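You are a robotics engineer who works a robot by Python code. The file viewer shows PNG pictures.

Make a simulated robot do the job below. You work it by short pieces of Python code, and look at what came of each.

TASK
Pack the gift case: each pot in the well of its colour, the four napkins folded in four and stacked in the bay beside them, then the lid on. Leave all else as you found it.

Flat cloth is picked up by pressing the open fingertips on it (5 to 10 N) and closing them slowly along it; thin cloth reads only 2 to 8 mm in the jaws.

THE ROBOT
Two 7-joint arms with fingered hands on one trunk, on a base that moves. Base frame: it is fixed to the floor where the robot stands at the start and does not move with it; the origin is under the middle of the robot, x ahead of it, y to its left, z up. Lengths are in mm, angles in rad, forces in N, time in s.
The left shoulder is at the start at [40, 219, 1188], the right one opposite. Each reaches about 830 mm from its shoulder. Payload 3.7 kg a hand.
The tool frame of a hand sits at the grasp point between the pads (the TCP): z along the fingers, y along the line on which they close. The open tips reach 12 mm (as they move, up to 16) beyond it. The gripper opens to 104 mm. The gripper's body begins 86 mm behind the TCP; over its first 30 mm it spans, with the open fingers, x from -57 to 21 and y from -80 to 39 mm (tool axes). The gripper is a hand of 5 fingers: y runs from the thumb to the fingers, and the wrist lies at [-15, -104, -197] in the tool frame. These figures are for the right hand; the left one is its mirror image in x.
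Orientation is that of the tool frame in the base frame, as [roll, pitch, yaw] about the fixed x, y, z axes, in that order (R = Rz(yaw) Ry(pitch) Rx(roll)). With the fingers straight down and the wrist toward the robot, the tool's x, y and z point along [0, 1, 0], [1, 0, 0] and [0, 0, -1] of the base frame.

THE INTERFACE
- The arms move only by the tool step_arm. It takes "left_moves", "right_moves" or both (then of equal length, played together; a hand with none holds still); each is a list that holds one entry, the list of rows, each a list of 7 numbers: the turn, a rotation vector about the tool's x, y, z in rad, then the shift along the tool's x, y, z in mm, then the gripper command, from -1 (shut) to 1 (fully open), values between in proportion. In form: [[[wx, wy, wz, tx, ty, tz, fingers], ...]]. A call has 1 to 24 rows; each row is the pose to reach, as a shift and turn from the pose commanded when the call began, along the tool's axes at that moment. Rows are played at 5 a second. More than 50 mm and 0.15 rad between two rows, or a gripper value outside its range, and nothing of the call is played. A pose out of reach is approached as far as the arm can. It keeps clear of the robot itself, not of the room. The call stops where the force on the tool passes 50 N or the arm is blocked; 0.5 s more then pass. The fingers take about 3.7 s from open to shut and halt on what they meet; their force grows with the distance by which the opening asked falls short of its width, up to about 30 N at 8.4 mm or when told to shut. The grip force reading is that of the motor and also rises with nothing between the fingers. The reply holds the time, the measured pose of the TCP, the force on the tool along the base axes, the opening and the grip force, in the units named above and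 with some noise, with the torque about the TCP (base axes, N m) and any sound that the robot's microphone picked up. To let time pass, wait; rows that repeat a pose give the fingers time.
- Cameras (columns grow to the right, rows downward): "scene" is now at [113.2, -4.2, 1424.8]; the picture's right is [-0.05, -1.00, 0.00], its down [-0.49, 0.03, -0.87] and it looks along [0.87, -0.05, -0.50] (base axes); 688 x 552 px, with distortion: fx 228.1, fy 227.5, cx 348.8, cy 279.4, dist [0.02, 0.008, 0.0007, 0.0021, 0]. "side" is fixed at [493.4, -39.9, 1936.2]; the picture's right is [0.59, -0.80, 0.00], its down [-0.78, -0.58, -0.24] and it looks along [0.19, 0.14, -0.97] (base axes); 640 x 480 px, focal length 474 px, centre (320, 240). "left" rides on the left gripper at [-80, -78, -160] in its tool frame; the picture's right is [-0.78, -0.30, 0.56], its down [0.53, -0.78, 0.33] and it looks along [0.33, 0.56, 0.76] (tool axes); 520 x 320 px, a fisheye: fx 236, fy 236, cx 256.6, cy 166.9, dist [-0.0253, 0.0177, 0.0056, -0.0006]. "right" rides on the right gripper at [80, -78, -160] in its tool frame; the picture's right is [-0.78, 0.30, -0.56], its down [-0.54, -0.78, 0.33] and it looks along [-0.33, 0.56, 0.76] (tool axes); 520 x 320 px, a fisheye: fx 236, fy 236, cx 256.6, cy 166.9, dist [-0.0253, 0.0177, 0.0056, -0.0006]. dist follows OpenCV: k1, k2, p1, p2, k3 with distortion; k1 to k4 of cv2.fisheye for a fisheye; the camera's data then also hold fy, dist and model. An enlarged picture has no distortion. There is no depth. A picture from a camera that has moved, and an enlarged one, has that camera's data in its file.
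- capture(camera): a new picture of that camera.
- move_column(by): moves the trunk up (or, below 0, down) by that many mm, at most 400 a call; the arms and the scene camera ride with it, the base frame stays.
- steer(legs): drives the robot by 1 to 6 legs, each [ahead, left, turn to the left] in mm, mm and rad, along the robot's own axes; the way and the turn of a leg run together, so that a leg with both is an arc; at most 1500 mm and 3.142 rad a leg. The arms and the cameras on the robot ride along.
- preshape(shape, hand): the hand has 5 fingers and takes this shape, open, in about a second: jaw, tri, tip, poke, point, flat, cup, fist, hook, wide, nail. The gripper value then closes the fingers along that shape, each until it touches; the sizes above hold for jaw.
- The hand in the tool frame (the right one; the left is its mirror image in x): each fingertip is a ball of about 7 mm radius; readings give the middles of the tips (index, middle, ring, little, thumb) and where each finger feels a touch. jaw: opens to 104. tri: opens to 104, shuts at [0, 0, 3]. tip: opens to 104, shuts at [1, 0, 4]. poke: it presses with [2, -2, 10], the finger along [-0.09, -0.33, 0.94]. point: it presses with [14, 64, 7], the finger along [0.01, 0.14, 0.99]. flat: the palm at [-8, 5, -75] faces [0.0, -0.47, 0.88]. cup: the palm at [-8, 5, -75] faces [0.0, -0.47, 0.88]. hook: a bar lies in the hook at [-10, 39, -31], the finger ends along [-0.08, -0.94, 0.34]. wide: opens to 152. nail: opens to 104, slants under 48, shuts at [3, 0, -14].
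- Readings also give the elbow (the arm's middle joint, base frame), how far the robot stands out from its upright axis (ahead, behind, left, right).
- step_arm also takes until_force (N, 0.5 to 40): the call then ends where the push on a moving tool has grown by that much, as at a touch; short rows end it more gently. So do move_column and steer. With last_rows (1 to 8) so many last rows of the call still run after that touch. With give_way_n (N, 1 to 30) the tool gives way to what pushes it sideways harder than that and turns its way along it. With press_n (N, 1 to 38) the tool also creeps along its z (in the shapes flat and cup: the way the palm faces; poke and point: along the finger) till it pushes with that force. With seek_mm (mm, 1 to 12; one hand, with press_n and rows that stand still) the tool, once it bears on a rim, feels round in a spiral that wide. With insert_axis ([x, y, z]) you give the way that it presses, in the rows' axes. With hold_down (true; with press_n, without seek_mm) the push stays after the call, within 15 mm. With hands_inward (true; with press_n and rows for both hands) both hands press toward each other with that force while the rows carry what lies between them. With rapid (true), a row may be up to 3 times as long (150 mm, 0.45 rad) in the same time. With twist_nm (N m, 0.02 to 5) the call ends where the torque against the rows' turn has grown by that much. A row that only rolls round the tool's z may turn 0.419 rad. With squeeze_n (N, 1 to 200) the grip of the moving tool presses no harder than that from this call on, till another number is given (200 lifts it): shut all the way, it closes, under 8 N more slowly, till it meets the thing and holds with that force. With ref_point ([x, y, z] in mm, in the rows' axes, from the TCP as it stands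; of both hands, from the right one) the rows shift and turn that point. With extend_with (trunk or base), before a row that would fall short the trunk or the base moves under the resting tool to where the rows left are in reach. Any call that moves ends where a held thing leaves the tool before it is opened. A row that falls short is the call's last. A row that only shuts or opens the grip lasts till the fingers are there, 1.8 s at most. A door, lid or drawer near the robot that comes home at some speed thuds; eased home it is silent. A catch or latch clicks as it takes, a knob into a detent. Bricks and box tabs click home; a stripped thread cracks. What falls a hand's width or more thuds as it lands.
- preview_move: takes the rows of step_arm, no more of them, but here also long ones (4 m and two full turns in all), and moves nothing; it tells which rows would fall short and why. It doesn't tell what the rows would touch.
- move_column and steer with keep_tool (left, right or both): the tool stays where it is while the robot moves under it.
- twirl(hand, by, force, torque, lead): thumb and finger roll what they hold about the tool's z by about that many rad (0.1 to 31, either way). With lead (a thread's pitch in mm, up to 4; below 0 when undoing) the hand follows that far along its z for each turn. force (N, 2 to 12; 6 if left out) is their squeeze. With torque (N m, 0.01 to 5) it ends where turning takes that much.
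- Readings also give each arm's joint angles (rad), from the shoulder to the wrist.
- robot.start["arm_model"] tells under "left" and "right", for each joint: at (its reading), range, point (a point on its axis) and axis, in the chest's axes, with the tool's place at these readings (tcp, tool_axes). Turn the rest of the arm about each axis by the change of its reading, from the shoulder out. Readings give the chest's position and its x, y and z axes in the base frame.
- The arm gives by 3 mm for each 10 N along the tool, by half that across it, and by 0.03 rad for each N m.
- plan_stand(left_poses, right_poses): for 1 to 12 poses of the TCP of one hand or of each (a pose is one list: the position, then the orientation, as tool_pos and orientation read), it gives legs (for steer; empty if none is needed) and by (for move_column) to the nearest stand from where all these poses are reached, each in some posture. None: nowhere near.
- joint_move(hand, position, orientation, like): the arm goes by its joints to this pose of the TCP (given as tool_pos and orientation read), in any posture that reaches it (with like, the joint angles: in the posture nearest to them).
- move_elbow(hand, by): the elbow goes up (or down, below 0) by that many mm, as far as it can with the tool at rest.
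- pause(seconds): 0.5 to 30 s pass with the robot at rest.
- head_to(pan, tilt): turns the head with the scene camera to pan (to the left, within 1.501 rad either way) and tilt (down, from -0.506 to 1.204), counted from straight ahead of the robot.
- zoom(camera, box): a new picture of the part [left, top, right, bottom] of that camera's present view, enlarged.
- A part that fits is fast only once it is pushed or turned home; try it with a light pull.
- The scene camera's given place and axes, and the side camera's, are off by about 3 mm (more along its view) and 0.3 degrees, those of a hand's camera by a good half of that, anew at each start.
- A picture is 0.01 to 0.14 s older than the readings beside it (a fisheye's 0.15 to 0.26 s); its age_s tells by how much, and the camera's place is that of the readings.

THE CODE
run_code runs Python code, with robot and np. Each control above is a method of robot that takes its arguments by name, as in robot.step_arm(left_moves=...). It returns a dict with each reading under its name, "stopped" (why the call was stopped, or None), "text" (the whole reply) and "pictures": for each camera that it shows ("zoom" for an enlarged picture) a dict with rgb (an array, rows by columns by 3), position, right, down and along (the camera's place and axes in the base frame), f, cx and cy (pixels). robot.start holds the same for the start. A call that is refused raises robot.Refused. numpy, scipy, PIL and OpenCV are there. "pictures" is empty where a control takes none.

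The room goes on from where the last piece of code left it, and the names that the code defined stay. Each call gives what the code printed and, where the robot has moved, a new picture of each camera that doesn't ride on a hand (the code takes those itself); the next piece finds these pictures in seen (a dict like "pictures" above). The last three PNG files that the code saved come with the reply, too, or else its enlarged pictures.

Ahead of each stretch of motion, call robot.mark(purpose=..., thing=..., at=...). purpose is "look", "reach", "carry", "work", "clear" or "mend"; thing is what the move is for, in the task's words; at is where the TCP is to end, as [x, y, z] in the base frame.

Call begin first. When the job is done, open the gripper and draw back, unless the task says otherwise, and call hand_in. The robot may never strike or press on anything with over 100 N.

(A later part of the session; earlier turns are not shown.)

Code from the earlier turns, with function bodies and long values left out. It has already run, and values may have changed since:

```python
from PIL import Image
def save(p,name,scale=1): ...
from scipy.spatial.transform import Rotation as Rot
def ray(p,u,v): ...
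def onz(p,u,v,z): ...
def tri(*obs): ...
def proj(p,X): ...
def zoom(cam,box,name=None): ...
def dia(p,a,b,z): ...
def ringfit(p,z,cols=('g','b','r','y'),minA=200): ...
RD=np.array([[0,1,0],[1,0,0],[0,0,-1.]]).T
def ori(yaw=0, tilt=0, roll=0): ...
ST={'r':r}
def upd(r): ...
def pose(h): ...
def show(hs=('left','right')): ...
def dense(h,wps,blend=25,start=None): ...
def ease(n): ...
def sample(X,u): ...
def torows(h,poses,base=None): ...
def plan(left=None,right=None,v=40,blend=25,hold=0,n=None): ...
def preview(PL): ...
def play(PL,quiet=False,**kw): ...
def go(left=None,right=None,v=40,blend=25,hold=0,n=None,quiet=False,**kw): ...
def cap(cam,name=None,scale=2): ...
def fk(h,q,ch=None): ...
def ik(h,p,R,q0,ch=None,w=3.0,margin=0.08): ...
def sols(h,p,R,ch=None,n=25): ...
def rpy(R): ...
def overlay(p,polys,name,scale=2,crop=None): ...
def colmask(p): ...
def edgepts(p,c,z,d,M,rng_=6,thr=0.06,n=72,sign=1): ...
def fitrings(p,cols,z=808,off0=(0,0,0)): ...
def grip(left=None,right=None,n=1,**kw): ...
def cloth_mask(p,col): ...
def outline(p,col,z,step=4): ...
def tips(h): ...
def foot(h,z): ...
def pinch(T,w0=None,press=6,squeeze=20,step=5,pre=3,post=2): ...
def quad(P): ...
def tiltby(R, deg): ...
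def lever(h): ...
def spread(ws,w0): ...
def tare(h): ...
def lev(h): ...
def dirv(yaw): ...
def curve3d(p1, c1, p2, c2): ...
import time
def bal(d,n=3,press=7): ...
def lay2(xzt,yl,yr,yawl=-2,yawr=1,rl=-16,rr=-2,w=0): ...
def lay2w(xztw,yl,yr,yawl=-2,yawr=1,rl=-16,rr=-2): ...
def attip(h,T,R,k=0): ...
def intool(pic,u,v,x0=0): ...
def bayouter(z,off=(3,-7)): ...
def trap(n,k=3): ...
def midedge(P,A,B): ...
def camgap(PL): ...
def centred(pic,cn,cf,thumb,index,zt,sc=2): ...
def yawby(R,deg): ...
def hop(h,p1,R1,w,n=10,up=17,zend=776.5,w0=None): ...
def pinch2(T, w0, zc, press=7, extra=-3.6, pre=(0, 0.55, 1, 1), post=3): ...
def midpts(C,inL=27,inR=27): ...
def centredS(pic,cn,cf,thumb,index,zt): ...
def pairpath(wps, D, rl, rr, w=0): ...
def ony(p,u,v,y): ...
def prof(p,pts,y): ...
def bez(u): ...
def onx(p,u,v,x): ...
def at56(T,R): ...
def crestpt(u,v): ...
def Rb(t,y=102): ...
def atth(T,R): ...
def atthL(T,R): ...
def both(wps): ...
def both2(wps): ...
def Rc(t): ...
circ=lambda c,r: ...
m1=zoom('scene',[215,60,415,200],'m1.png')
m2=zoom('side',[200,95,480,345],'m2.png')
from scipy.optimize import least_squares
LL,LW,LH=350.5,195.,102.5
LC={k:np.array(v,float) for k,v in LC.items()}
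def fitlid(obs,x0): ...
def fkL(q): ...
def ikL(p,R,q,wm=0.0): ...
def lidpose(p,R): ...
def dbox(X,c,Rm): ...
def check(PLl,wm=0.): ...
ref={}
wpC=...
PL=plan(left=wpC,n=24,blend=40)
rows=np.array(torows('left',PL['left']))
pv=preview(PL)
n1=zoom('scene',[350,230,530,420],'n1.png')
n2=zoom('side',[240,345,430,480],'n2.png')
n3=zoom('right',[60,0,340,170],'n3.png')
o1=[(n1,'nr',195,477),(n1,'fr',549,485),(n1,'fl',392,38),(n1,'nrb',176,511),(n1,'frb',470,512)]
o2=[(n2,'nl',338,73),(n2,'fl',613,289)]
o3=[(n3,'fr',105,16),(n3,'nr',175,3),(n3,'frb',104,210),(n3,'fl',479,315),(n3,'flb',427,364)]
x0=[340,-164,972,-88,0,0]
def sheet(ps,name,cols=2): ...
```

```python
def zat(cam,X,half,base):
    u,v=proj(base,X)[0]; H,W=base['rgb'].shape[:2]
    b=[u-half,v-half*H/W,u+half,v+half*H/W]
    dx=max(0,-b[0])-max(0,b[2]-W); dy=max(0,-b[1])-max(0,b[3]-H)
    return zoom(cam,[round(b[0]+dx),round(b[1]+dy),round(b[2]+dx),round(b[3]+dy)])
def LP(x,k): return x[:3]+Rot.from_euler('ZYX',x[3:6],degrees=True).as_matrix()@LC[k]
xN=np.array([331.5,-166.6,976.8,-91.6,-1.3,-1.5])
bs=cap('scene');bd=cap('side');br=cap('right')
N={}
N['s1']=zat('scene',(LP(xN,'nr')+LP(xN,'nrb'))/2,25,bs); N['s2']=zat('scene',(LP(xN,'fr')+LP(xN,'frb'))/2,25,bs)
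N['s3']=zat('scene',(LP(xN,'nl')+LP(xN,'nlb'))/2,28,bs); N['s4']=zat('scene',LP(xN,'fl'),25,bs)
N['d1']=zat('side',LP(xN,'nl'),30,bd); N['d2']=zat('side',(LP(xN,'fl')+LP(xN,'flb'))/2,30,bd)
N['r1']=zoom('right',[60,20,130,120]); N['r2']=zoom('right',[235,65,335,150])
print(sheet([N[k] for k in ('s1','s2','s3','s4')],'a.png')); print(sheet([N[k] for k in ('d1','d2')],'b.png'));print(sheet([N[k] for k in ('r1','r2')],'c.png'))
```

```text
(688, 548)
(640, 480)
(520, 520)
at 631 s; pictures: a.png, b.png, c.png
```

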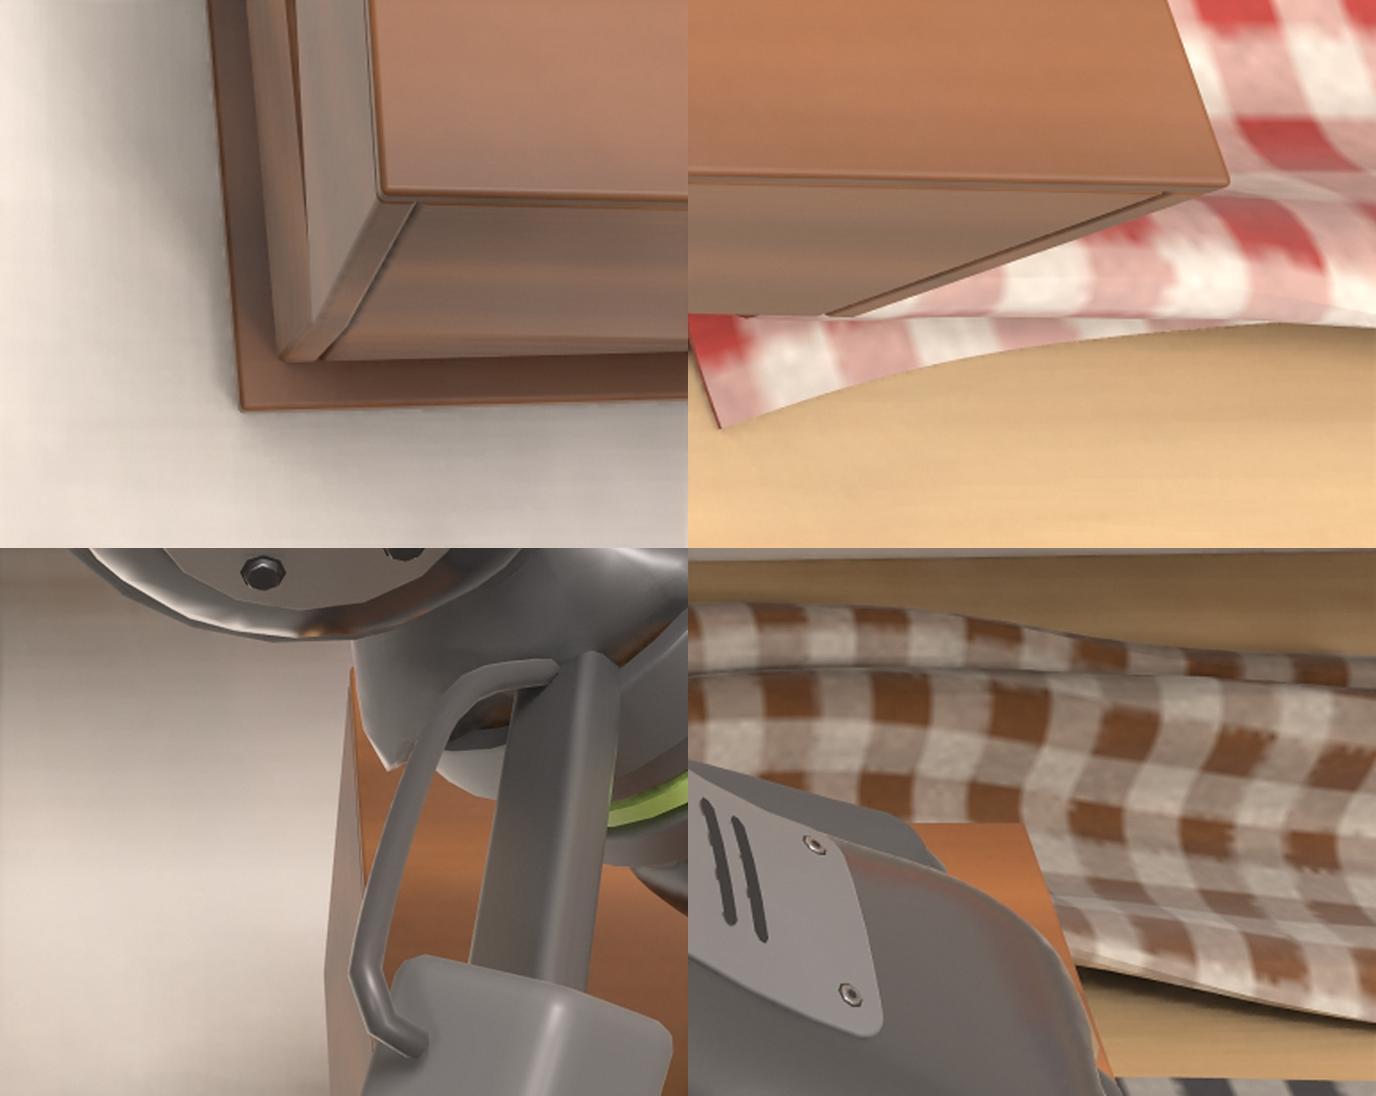

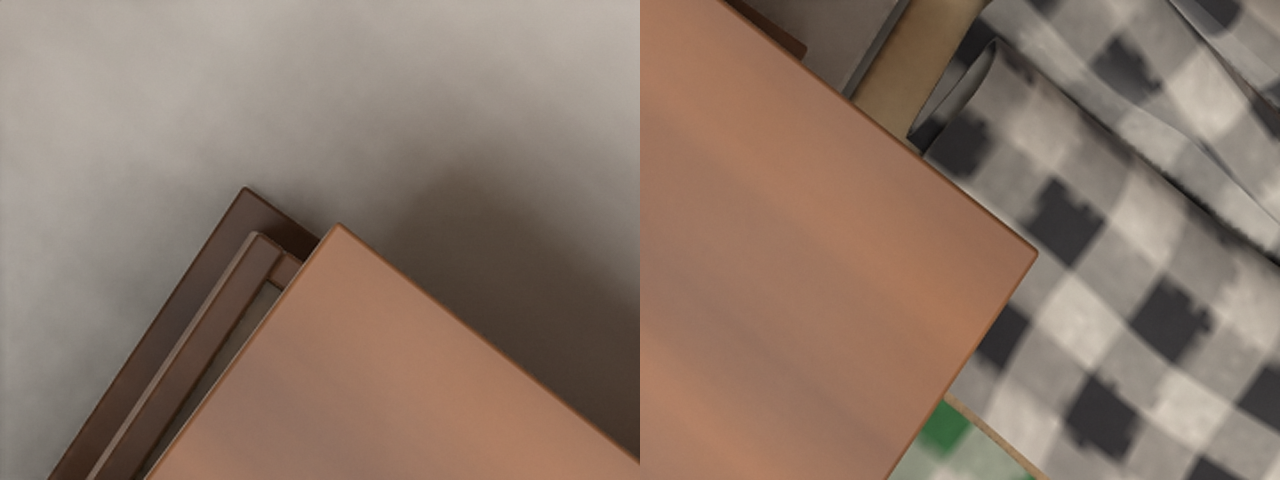

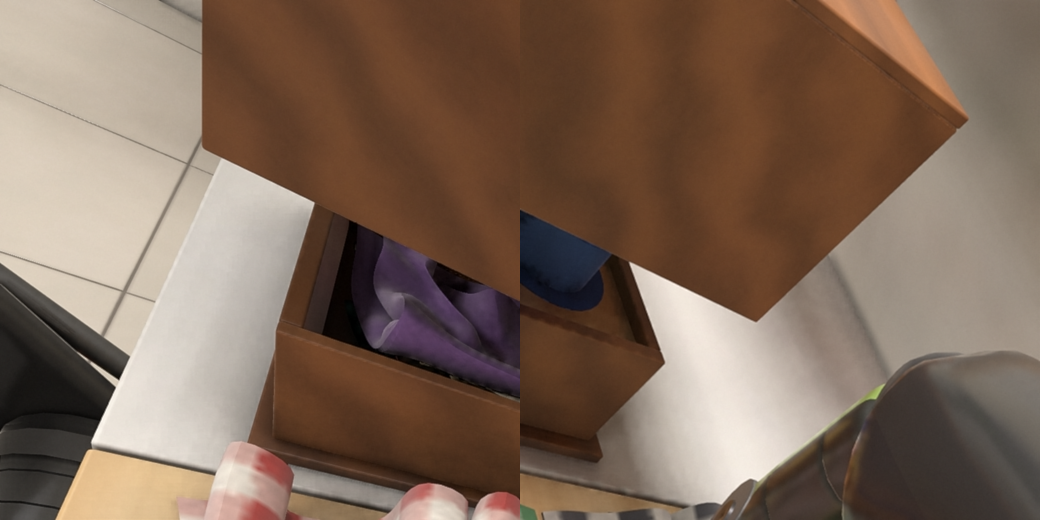

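```python
def camoff(p,c):
    q=dict(p); Rm=Rot.from_rotvec(np.radians(c[3:])).as_matrix()
    q['position']=np.array(p['position'])+c[:3]
    for k in ('right','down','along'): q[k]=Rm@np.array(p[k])
    return q
SG={'FL':(1,1),'FR':(1,-1),'NL':(-1,1),'NR':(-1,-1)}
def casept(c,k):  # c: cx,cy,yaw,L,W,zr,m,zp
    t,n=k.split('_'); s=SG[n]; m=c[6] if t=='plate' else 0
    a=np.radians(c[2]); u=s[0]*(c[3]/2+m); v=s[1]*(c[4]/2+m)
    return np.array([c[0]+u*np.cos(a)-v*np.sin(a),c[1]+u*np.sin(a)+v*np.cos(a),c[5] if t=='rim' else c[7]])
def lidpt(x,d,k): return x[:3]+Rot.from_euler('ZYX',x[3:6],degrees=True).as_matrix()@(LC[k]*[d[1]/LW,d[0]/LL,d[2]/LH])
OC=[('s',ref['sFL'],'rim_FL',210,130),('s',ref['sFL'],'plate_FL',160,243),('s',ref['sFR'],'rim_FR',274,183),('s',ref['sNL'],'rim_NL',307,338),('s',ref['sNL'],'foot_NL',271,381),('s',ref['sNL'],'plate_NL',230,428),('s',ref['sNR'],'rim_NR',489,317),('s',ref['sNR'],'plate_NR',409,407),
 ('d',ref['dFL'],'rim_FL',300,209),('d',ref['dFL'],'plate_FL',289,164),('d',ref['dFR'],'rim_FR',326,296),('d',ref['dFR'],'plate_FR',327,262),
 ('s',N['s1'],'plate_NL',240,410),('s',N['s1'],'foot_NL',279,362),('d',N['d1'],'rim_FL',257,231),('d',N['d1'],'plate_FL',246,185),('d',N['d2'],'plate_FR',168,48),
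 ('r',N['r1'],'rim_NR',277,326),('r',N['r1'],'foot_NR',273,440),('r',N['r2'],'rim_FR',145,360),('r',N['r2'],'plate_FR',83,456),('r',ref['r'],'rim_NL',110.5,22.3)]
OL={0:[('s',m1,'fl',109,124),('s',m1,'fr',622,129),('s',m1,'nr',655,256),('s',m1,'nl',9,249),('s',m1,'nlb',82,424),('s',m1,'nrb',624,432),('d',m2,'fl',221,38),('d',m2,'fr',553,271),('d',m2,'nr',414,464),('d',m2,'nl',76,205)],
 1:[('s',N['s1'],'nr',382,193),('s',N['s1'],'nrb',312,323),('s',N['s2'],'fr',541,182),('s',N['s2'],'frb',170,317),('s',N['s3'],'nlb',325,417),('s',N['s4'],'fl',337,274),('d',N['d1'],'nl',338,221),('d',N['d2'],'fl',400,253),
    ('r',N['r1'],'frb',202,148),('r',N['r2'],'fl',449,120),('r',N['r2'],'flb',237,323),('r',n3,'fr',105,16),('r',n3,'nr',175,3)]}
X0={0:[678,66.5,1210,-1.2,-.7,.2],1:list(xN)}
def bundle(verbose=True):
    ks=list(OL); z0=np.r_[[339.8,-164,1.4,341,184.5,817,7,762],[LL,LW,LH],np.zeros(18),np.concatenate([X0[k] for k in ks])]
    def res(z,lab=None):
        c=z[:8];d=z[8:11];cam=dict(s=z[11:17],d=z[17:23],r=z[23:29]);out=[]
        def one(cn,p,X,u,v,name):
            q=camoff(p,cam[cn]); mm=np.linalg.norm(X-q['position'])/p['f']; e=(proj(q,X)[0]-[u,v])*mm
            if lab is not None: lab.append((cn,name,e.round(1).tolist()))
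            out.append(e/np.hypot(0.3,1.0*mm))
        for cn,p,k,u,v in OC: one(cn,p,casept(c,k),u,v,k)
        for i,kk in enumerate(ks):
            for cn,p,k,u,v in OL[kk]: one(cn,p,lidpt(z[29+6*i:35+6*i],d,k),u,v,f'{kk}{k}')
        out+= [cam['s']/[3,3,3,.3,.3,.3],cam['d']/[3,3,5,.3,.3,.3],cam['r']/[5,5,5,.6,.6,.6]]
        return np.concatenate(out)
    s=least_squares(res,z0,loss='soft_l1'); z=s.x; lab=[]; res(z,lab); C=np.linalg.inv(s.jac.T@s.jac)
    print('case',z[:8].round(2),'lid dims',z[8:11].round(2)); print('cams',z[11:29].reshape(3,6).round(2).tolist())
    if verbose: print([l for l in lab if np.abs(l[2]).max()>.6])
    def rel(z,i):
        x=z[29+6*i:35+6*i]; Rm=Rot.from_euler('ZYX',x[3:],degrees=True).as_matrix(); b=x[:3]+Rm@[0,0,-z[10]]
        Rc=Rot.from_euler('z',z[2]-90,degrees=True).as_matrix()
        return np.r_[b-[z[0],z[1],z[5]],np.degrees(Rot.from_matrix(Rm@Rc.T).as_rotvec()),(z[8]-z[3])/2,(z[9]-z[4])/2]
    i=len(ks)-1; r0=rel(z,i); J=np.array([(rel(z+1e-4*e,i)-r0)/1e-4 for e in np.eye(len(z))]).T
    print('lid bottom centre - rim centre, rotvec(deg), margins',r0.round(2),'+-',np.sqrt(np.diag(J@C@J.T)).round(2))
    for i,kk in enumerate(ks): X0[kk]=list(z[29+6*i:35+6*i])
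    return z,r0
zB,rB=bundle()
```

```text
case [ 335.28 -160.63    1.56  337.19  182.34  819.53    7.09  762.18] lid dims [350.98 196.25 101.01]
cams [[1.16, 0.27, 1.03, 0.01, 0.27, 0.13], [-1.01, -1.06, 0.65, 0.26, 0.14, 0.0], [-0.35, 2.25, -4.55, 0.2, -0.18, -0.24]]
[('r', 'foot_NR', [0.4, -1.8]), ('r', 'plate_FR', [-0.9, -0.1]), ('r', 'rim_NL', [-1.5, -2.5]), ('d', '0fl', [-0.1, -1.1]), ('d', '0fr', [0.6, 1.1]), ('s', '1nr', [0.1, -1.0]), ('r', '1nr', [-2.5, 1.3])]
lid bottom centre - rim centre, rotvec(deg), margins [-5.16 -8.29 52.84 -1.57  1.48 -2.95  6.89  6.96] +- [0.29 0.32 0.68 0.2  0.12 0.06 0.23 0.2 ]
at 631 s; pictures: none, as the robot has not moved
```

```python
def corrected(z,rel,h,gain=1.):
    p,R=pose('left'); x=np.array(X0[list(OL)[-1]]); Rm=Rot.from_euler('ZYX',x[3:],degrees=True).as_matrix()
    # pivot = lid bottom centre, taken in the told frame below the TCP
    piv=p+R@np.array([0,1.7,3.5])+Rm@np.array([0,0,-(z[10]+25)])
    Q=Rot.from_rotvec(-np.radians(rel[3:6])*gain).as_matrix()
    return piv+Q@(p-piv)+np.array([-rel[0],-rel[1],h-rel[2]]),Q@R
p1,R1=corrected(zB,rB,7.); print(p1.round(1),Rot.from_matrix(R1@RD.T).as_euler('ZYX',degrees=True).round(1))
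robot.mark(purpose='carry',thing='lid',at=p1.round().tolist())
pm=p1.copy(); pm[2]+=22
r=go(left=[(pm,R1,0),(p1,R1,0)],n=8,blend=12); print(r['left_wrist_torque'],r['left_fingertips'])
time.sleep(.3)
xN=np.array([zB[0],zB[1],zB[5]+7+zB[10],zB[2]-90,0,0])
def lidshots(xN):
    bs=cap('scene');bd=cap('side'); N={}
    N['s1']=zat('scene',(LP(xN,'nr')+LP(xN,'nrb'))/2,25,bs); N['s2']=zat('scene',(LP(xN,'fr')+LP(xN,'frb'))/2,25,bs)
    N['s3']=zat('scene',(LP(xN,'nl')+LP(xN,'nlb'))/2,28,bs); N['s4']=zat('scene',LP(xN,'fl'),25,bs)
    N['d1']=zat('side',LP(xN,'nl'),30,bd); N['d2']=zat('side',(LP(xN,'fl')+LP(xN,'flb'))/2,30,bd)
    N['r1']=zoom('right',[60,20,130,120]); N['r2']=zoom('right',[225,75,315,155])
    sheet([N[k] for k in ('s1','s2','s3','s4')],'a.png'); sheet([N[k] for k in ('d1','d2')],'b.png');sheet([N[k] for k in ('r1','r2')],'c.png')
    return N
N2=lidshots(xN)
```

```text
[ 342.3 -160.2  958.1] [-90.5  -5.9   1.3]
t 632.8 stopped None {}
  left [ 341.9 -160.   958. ] yaw -90.5 z-axis [0.027, -0.096, -0.995] F [-0.9, 0.1, -3.9] w 22.3 gf 30.0 elb [354.1, 259.1, 1162.0] {'left_touch': [[-8.1, 15.1, 3.9], [6.3, 15.3, 3.6], None, None, [-3.1, -15.8, 3.6]]}
  >> ["left joints allow a turn about the tool's z of: [1.92, -2.443]"]
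[0.01, -0.11, 0.1] [[-9.0, 18.7, 2.7], [7.8, 19.3, 2.9], [25.6, -4.1, -65.8], [36.4, -5.2, -70.2], [-2.5, -20.0, 3.0]]
at 633 s; pictures: scene, side, a.png, b.png, c.png
```

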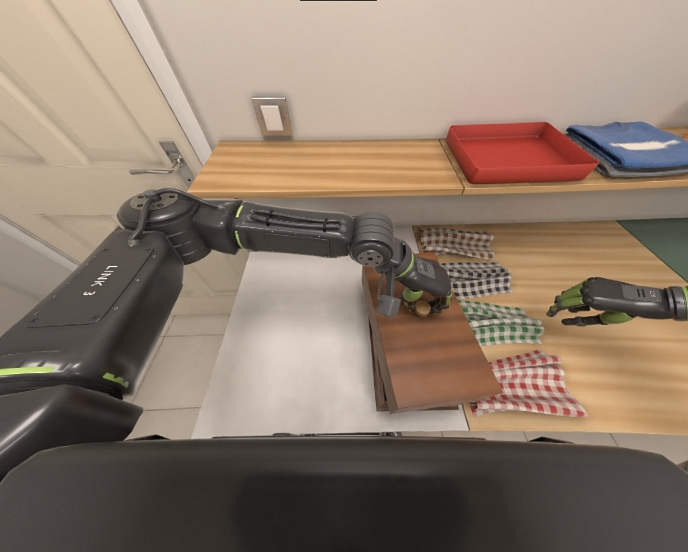

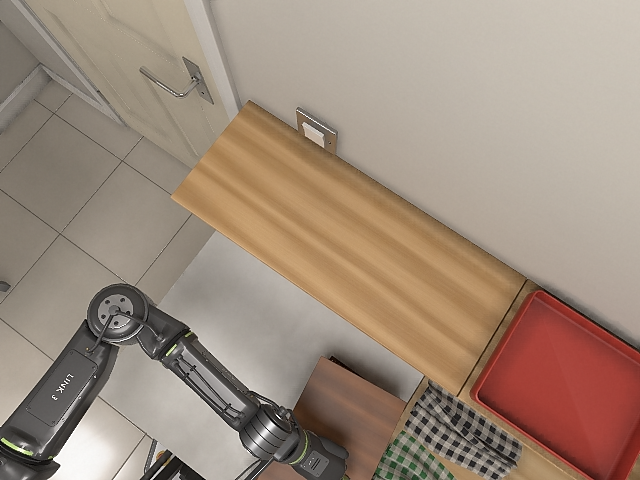

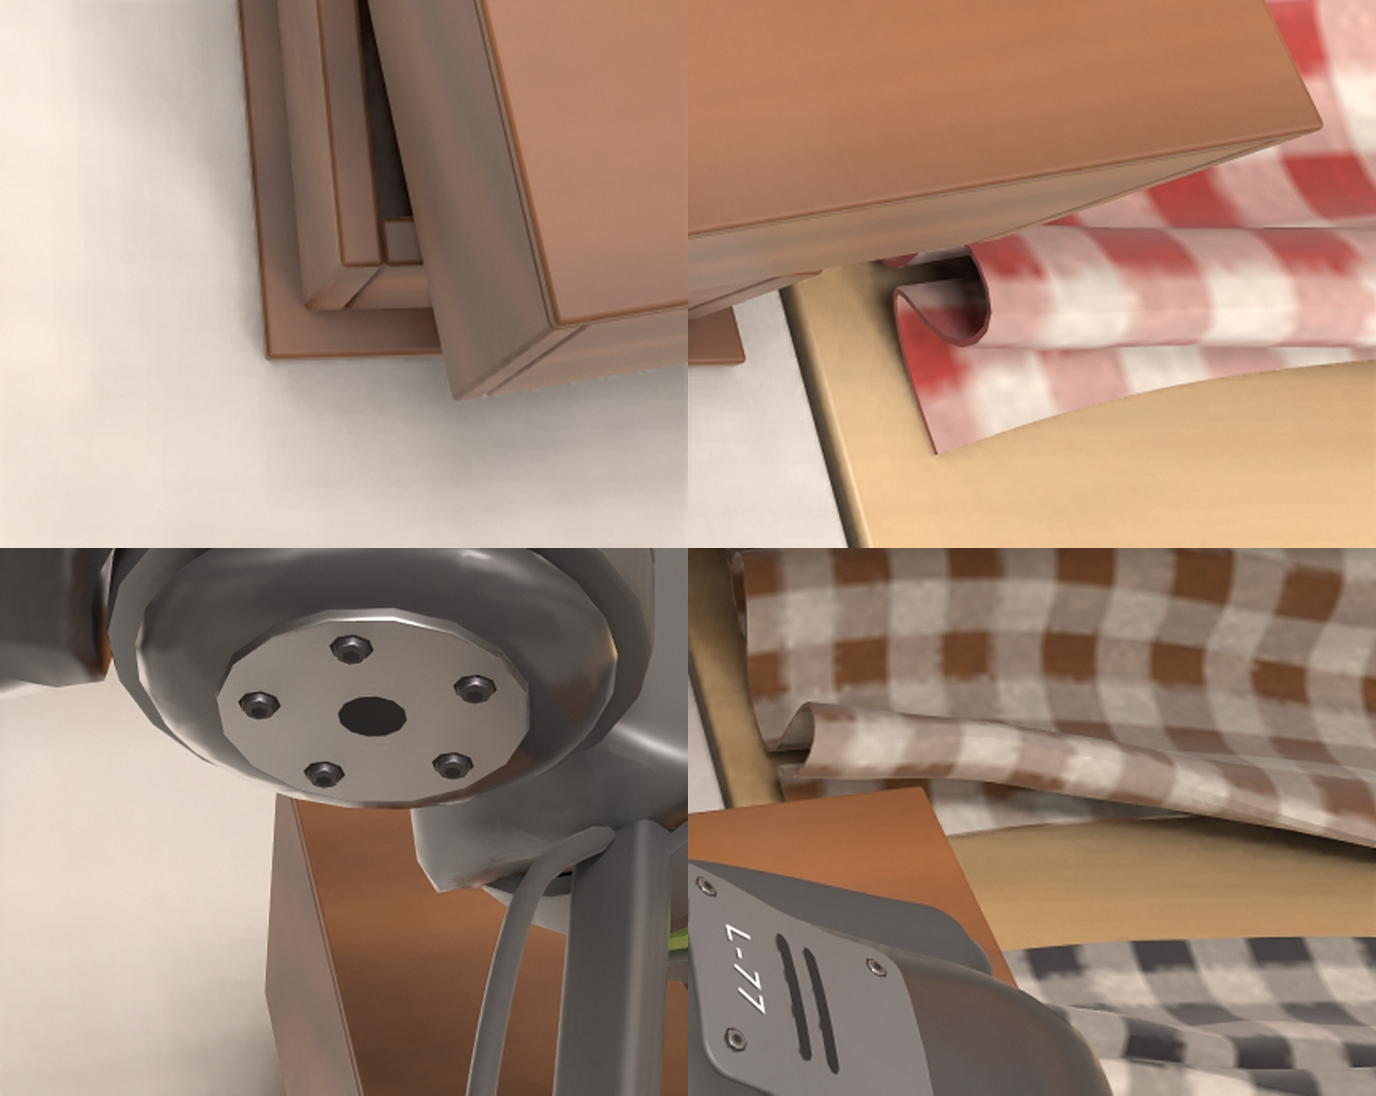

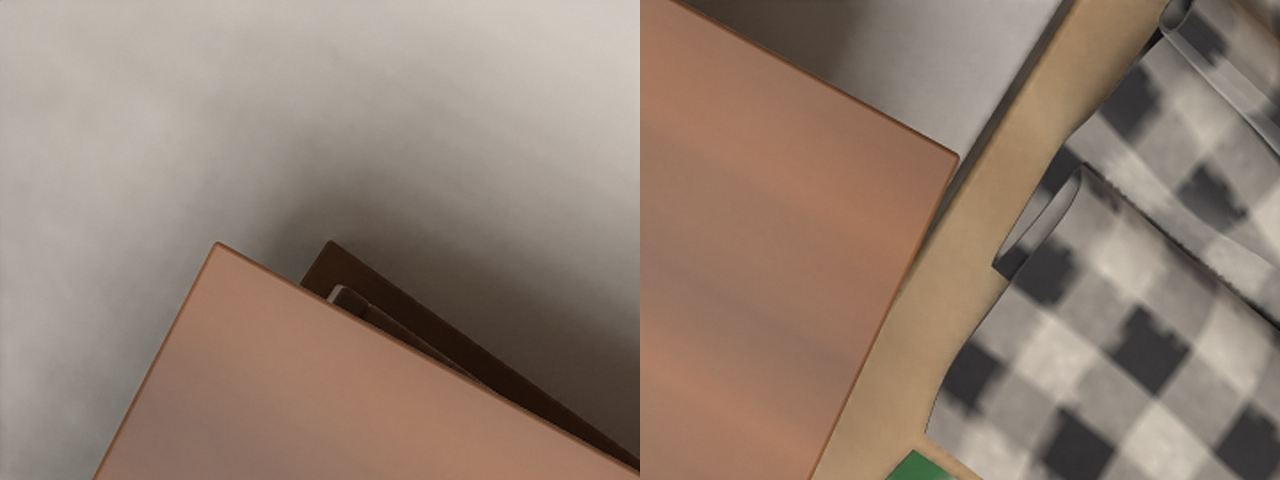

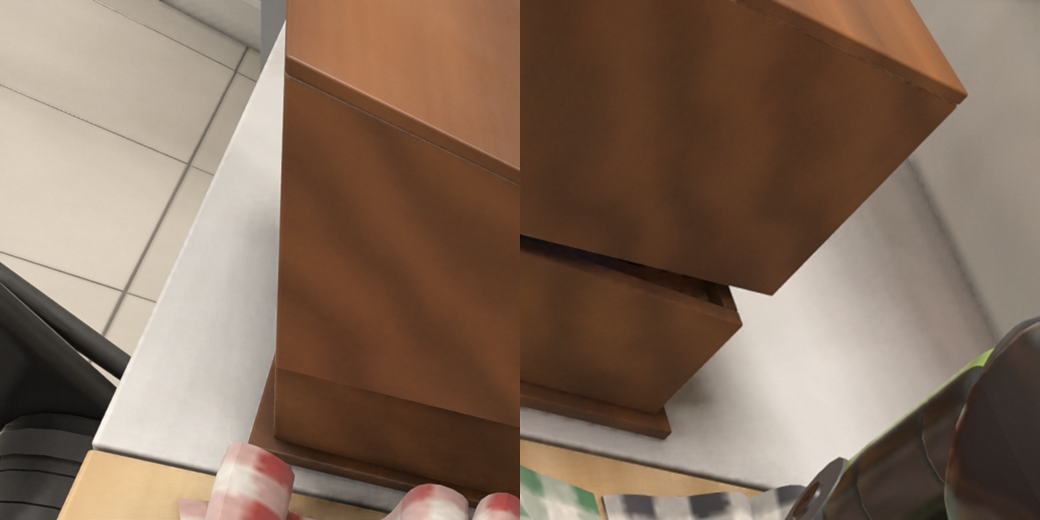

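```python
ims=[]
for i in range(6):
    z_=zoom('scene',[365,370,505,425]); ims.append(z_); time.sleep(.15)
print([ (p.get('age_s'),p.get('time_s')) for p in ims])
for p in ims: p['rgb']=p['rgb'][150:400]
sheet(ims,'a.png')
rr=robot.capture(camera='left'); print({k:v for k,v in rr.items() if k not in('pictures',)})
hl=cap('left','hl.png')
```

```text
[(0.114, None), (0.114, None), (0.114, None), (0.114, None), (0.114, None), (0.114, None)]
{'stopped': None, 'text': 'taken', 'taken': ''}
at 633 s; pictures: a.png, hl.png
```

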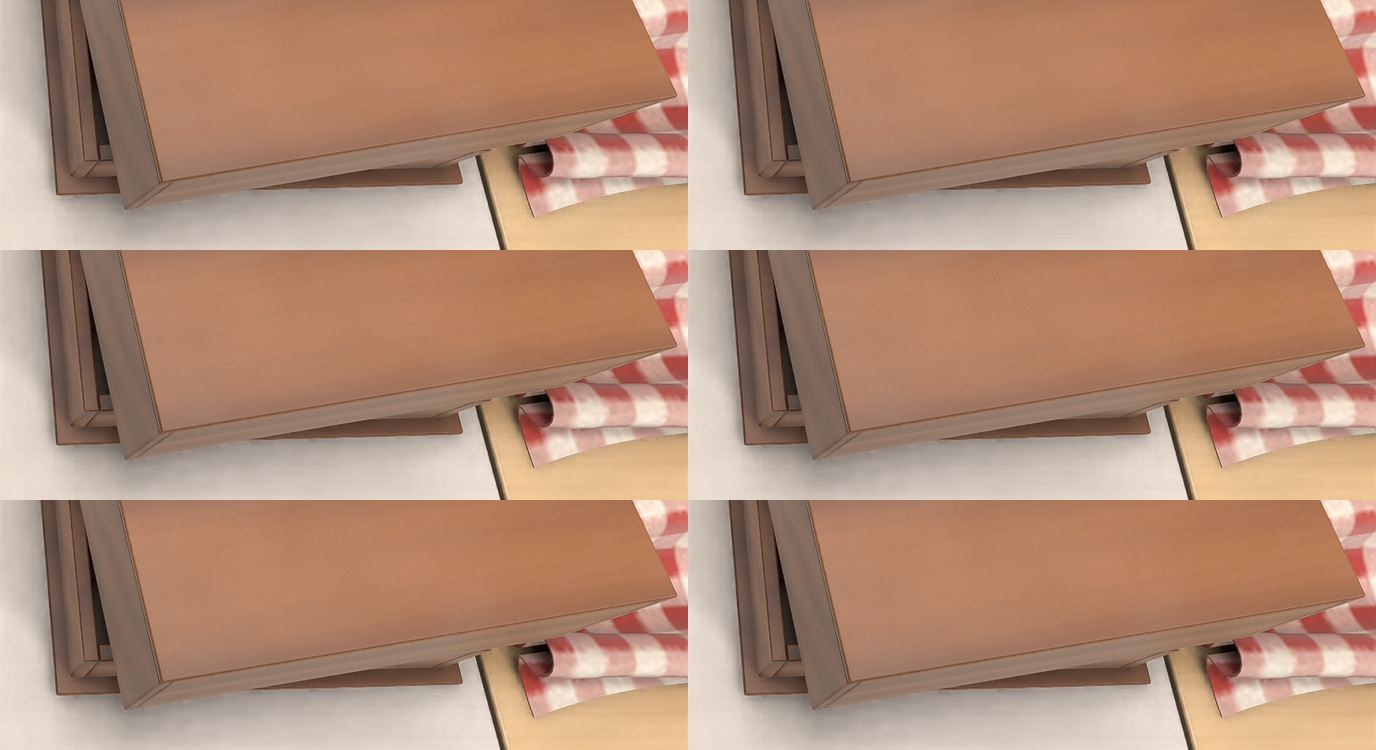

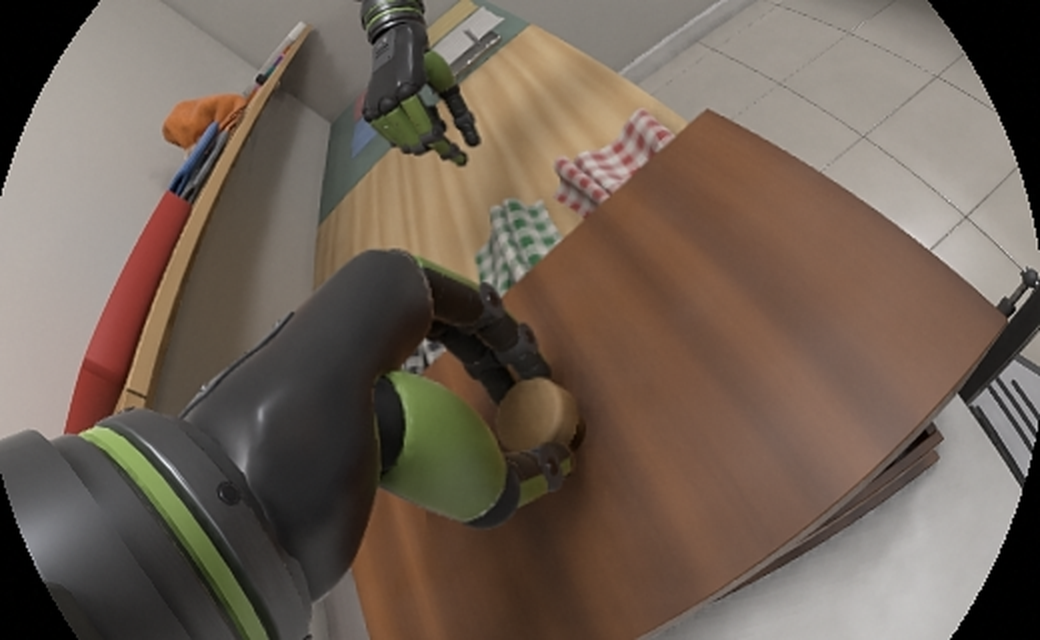

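```python
OC+=[('s',N2['s1'],'plate_NL',266,360),('s',N2['s1'],'rim_NL',341,266),('s',N2['s2'],'plate_NR',58,362),('d',N2['d1'],'plate_FL',330,238),('r',N2['r2'],'rim_FR',222,320)]
OL[2]=[('s',N2['s1'],'nr',555,323),('s',N2['s1'],'nrb',454,401),('s',N2['s2'],'fr',636,125),('s',N2['s3'],'nlb',265,447),('s',N2['s4'],'fl',234,238),('d',N2['d1'],'nl',216,240),('d',N2['d2'],'fl',321,155),('r',N2['r1'],'fr',285,58),('r',N2['r2'],'fl',448,95),('r',N2['r2'],'flb',252,295)]
X0[2]=[335,-160,928,-81,0,0]
zB,rB=bundle()
ims=[]
for i in range(2):
    r=upd(robot.pause(seconds=0.5)); print(r['time_s'],r['left_tool_pos'],r.get('left_mean force'),r['left_wrist_torque'],r['left_fingertips'],r['left_touch'])
    z_=zoom('scene',[365,370,505,425]); z_['rgb']=z_['rgb'][150:400]; ims.append(z_)
sheet(ims,'a.png',1)
```

```text
case [ 334.82 -160.12    1.53  337.1   182.34  819.35    7.16  761.8 ] lid dims [350.95 196.57 101.23]
cams [[0.79, 0.46, 0.8, 0.05, 0.27, 0.1], [-1.18, -1.3, 0.82, 0.3, 0.15, -0.04], [0.96, 2.25, -3.68, 0.1, 0.03, -0.08]]
[('r', 'foot_NR', [0.8, -2.0]), ('r', 'plate_FR', [-0.7, -0.3]), ('r', 'rim_NL', [-0.9, -2.4]), ('r', 'rim_FR', [-0.2, 0.8]), ('s', '0nrb', [-0.7, -0.1]), ('d', '0fl', [0.0, -1.1]), ('d', '0fr', [0.6, 0.9]), ('s', '1nr', [0.0, -1.2]), ('s', '1fr', [1.1, -0.0]), ('r', '1frb', [-0.7, 0.2]), ('r', '1fr', [-2.1, 0.1]), ('r', '1nr', [-2.2, 1.2]), ('s', '2nlb', [0.3, -0.7]), ('r', '2fr', [1.1, -0.2])]
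lid bottom centre - rim centre, rotvec(deg), margins [-1.88 -1.06  5.29 -0.71 -0.02  6.78  6.92  7.12] +- [0.25 0.31 0.57 0.21 0.11 0.05 0.19 0.16]
633.3 [341.9, -159.9, 957.9] [-0.69, 0.02, -3.97] [0.01, -0.08, 0.08] [[-9.0, 18.7, 2.7], [7.8, 19.3, 2.9], [25.6, -4.1, -65.8], [36.4, -5.2, -70.2], [-1.7, -19.5, 2.5]] [[-8.2, 14.5, 4.3], [5.7, 15.4, 2.8], None, None, [-1.7, -16.8, 4.2]]
633.8 [342.0, -159.8, 958.0] [-0.71, -0.04, -3.95] [0.0, -0.08, 0.08] [[-9.0, 18.7, 2.7], [7.8, 19.3, 2.9], [25.6, -4.1, -65.8], [36.4, -5.2, -70.2], [-1.7, -19.5, 2.5]] [[-8.1, 14.8, 4.5], [5.6, 15.2, 3.0], None, None, [-2.0, -16.0, 3.3]]
at 634 s; pictures: scene, side, a.png
```

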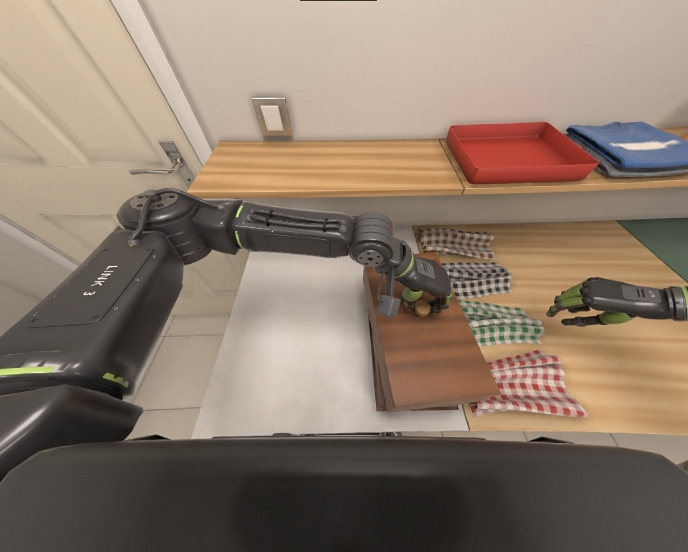

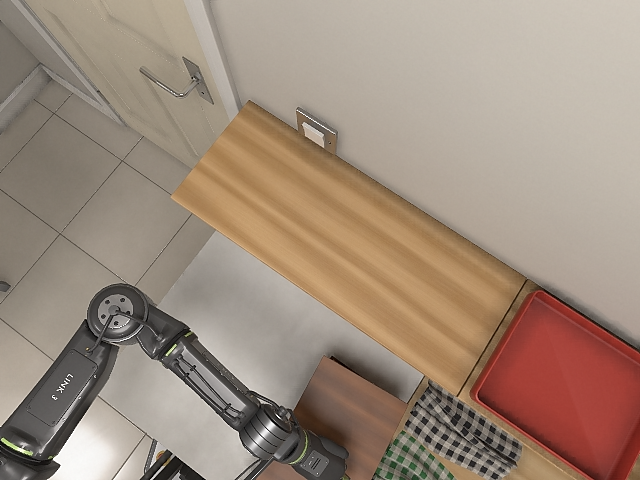

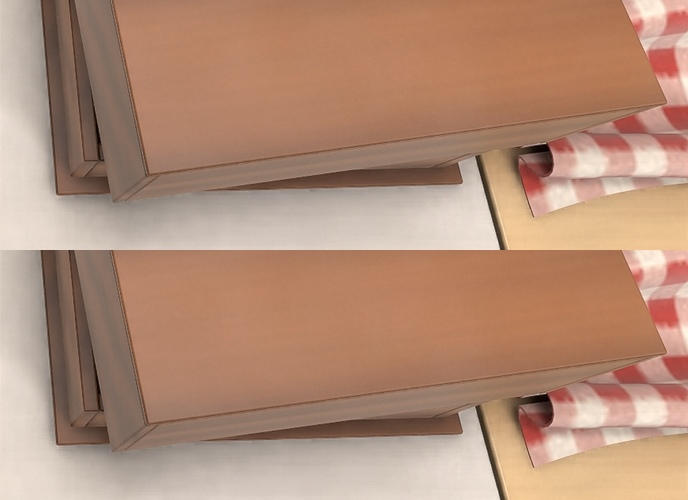

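```python
N3=lidshots(xN)
```

```text
at 634 s; pictures: a.png, b.png, c.png
```

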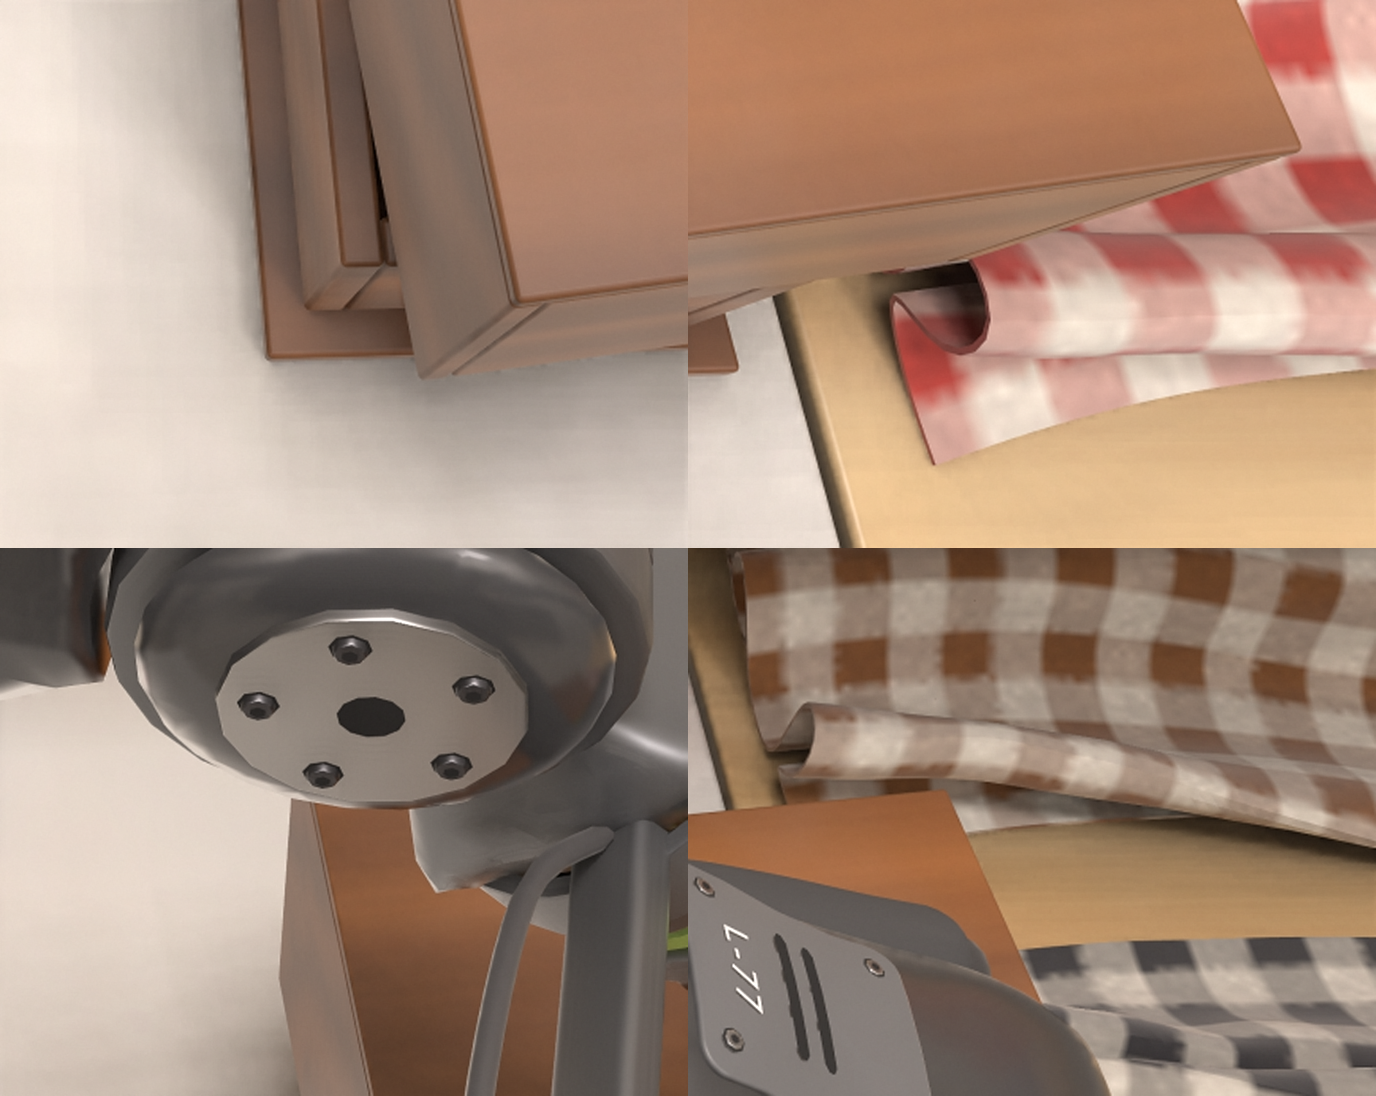

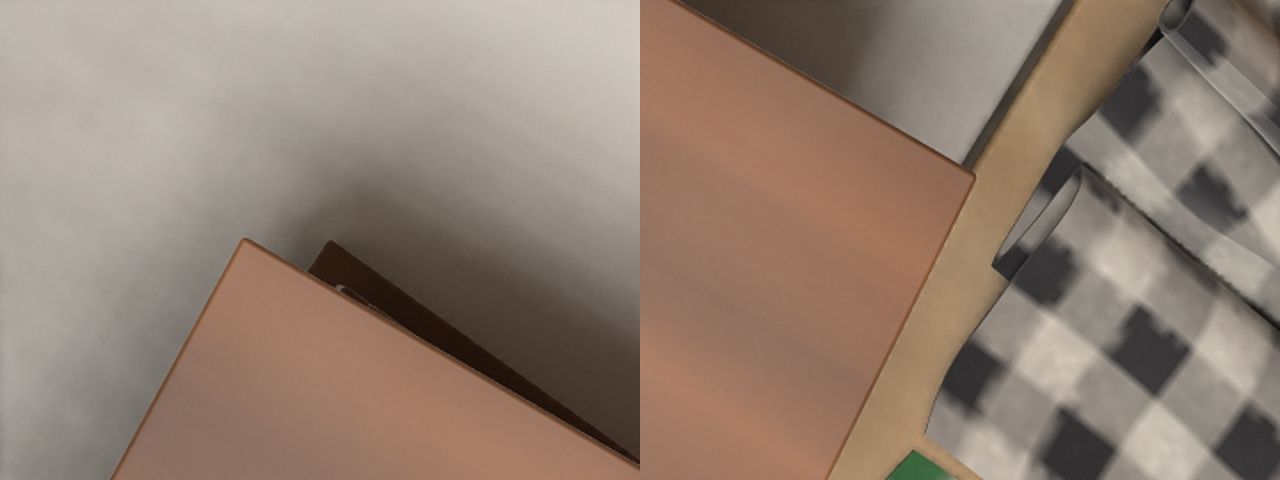

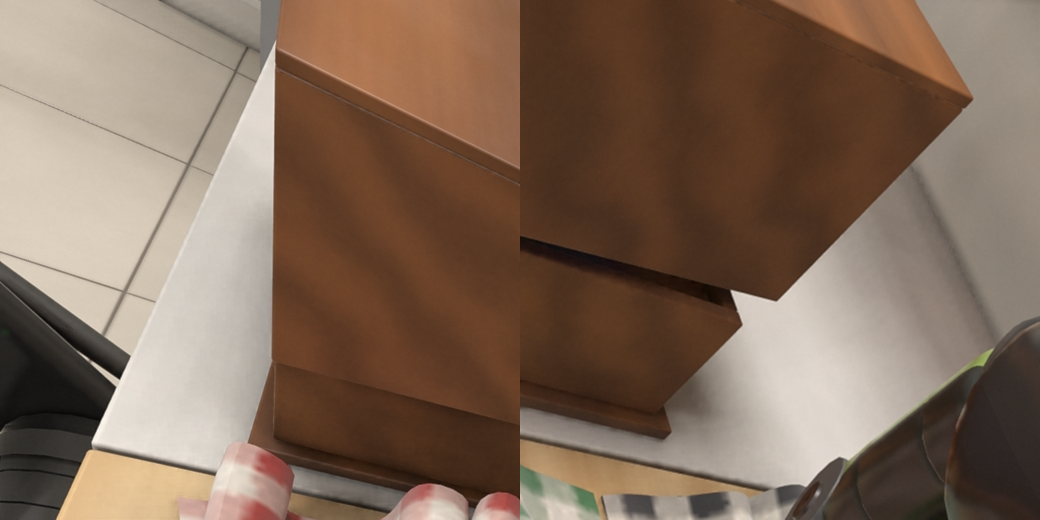

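```python
OL[3]=[('s',N3['s1'],'nr',518,302),('s',N3['s1'],'nrb',421,379),('s',N3['s2'],'fr',613,149),('s',N3['s3'],'nlb',279,430),('s',N3['s4'],'fl',258,242),('d',N3['d1'],'nl',244,237),('d',N3['d2'],'fl',337,175),('r',N3['r1'],'fr',275,49),('r',N3['r1'],'frb',272,360),('r',N3['r2'],'fl',454,99),('r',N3['r2'],'flb',256,301)]
X0[3]=[335,-160,926,-83,0,0]
zB,rB=bundle(False)
def smooth(p1,R1,n,hold=0):
    p0,R0_=pose('left'); s=np.arange(1,n+1)/n; u=s-np.sin(2*np.pi*s)/(2*np.pi); u=np.r_[u,np.ones(hold)]
    rv=Rot.from_matrix(R1@R0_.T).as_rotvec()
    return {'left':[(p0+a*(p1-p0),Rot.from_rotvec(a*rv).as_matrix()@R0_,0) for a in u]}
p1,R1=corrected(zB,rB,4.5); print(p1.round(1),Rot.from_matrix(R1@RD.T).as_euler('ZYX',degrees=True).round(1))
robot.mark(purpose='carry',thing='lid',at=p1.round().tolist())
r=play(smooth(p1,R1,13,2)); print(r['left_wrist_torque'],r['left_fingertips'])
time.sleep(.3); N4=lidshots(xN)
```

```text
case [ 334.83 -160.58    1.51  336.8   182.24  819.79    7.16  762.37] lid dims [350.76 196.44 101.34]
cams [[0.66, 0.38, 0.7, 0.01, 0.23, 0.08], [-1.38, -1.2, 0.73, 0.26, 0.14, -0.06], [1.78, 2.26, -3.06, 0.06, 0.11, -0.04]]
lid bottom centre - rim centre, rotvec(deg), margins [-0.78 -0.76  4.85 -0.67 -0.37  5.38  6.98  7.1 ] +- [0.23 0.29 0.52 0.2  0.11 0.05 0.17 0.15]
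[ 343.9 -160.5  957.7] [-95.8  -4.8   1.2]
t 636.8 stopped None {}
  left [ 343.4 -160.7  957.1] yaw -95.8 z-axis [0.011, -0.087, -0.996] F [-0.7, 0.0, -3.8] w 22.3 gf 30.2 elb [353.8, 254.9, 1158.8] {'left_touch': [[-8.4, 14.6, 3.1], [6.1, 16.0, 2.6], None, None, [-0.9, -16.5, 4.2]]}
  >> ["left joints allow a turn about the tool's z of: [1.745, -2.443]"]
[0.02, -0.08, 0.07] [[-9.0, 18.7, 2.7], [7.8, 19.3, 2.9], [25.6, -4.1, -65.8], [36.4, -5.2, -70.2], [-1.3, -20.0, 3.2]]
at 637 s; pictures: scene, side, a.png, b.png, c.png
```

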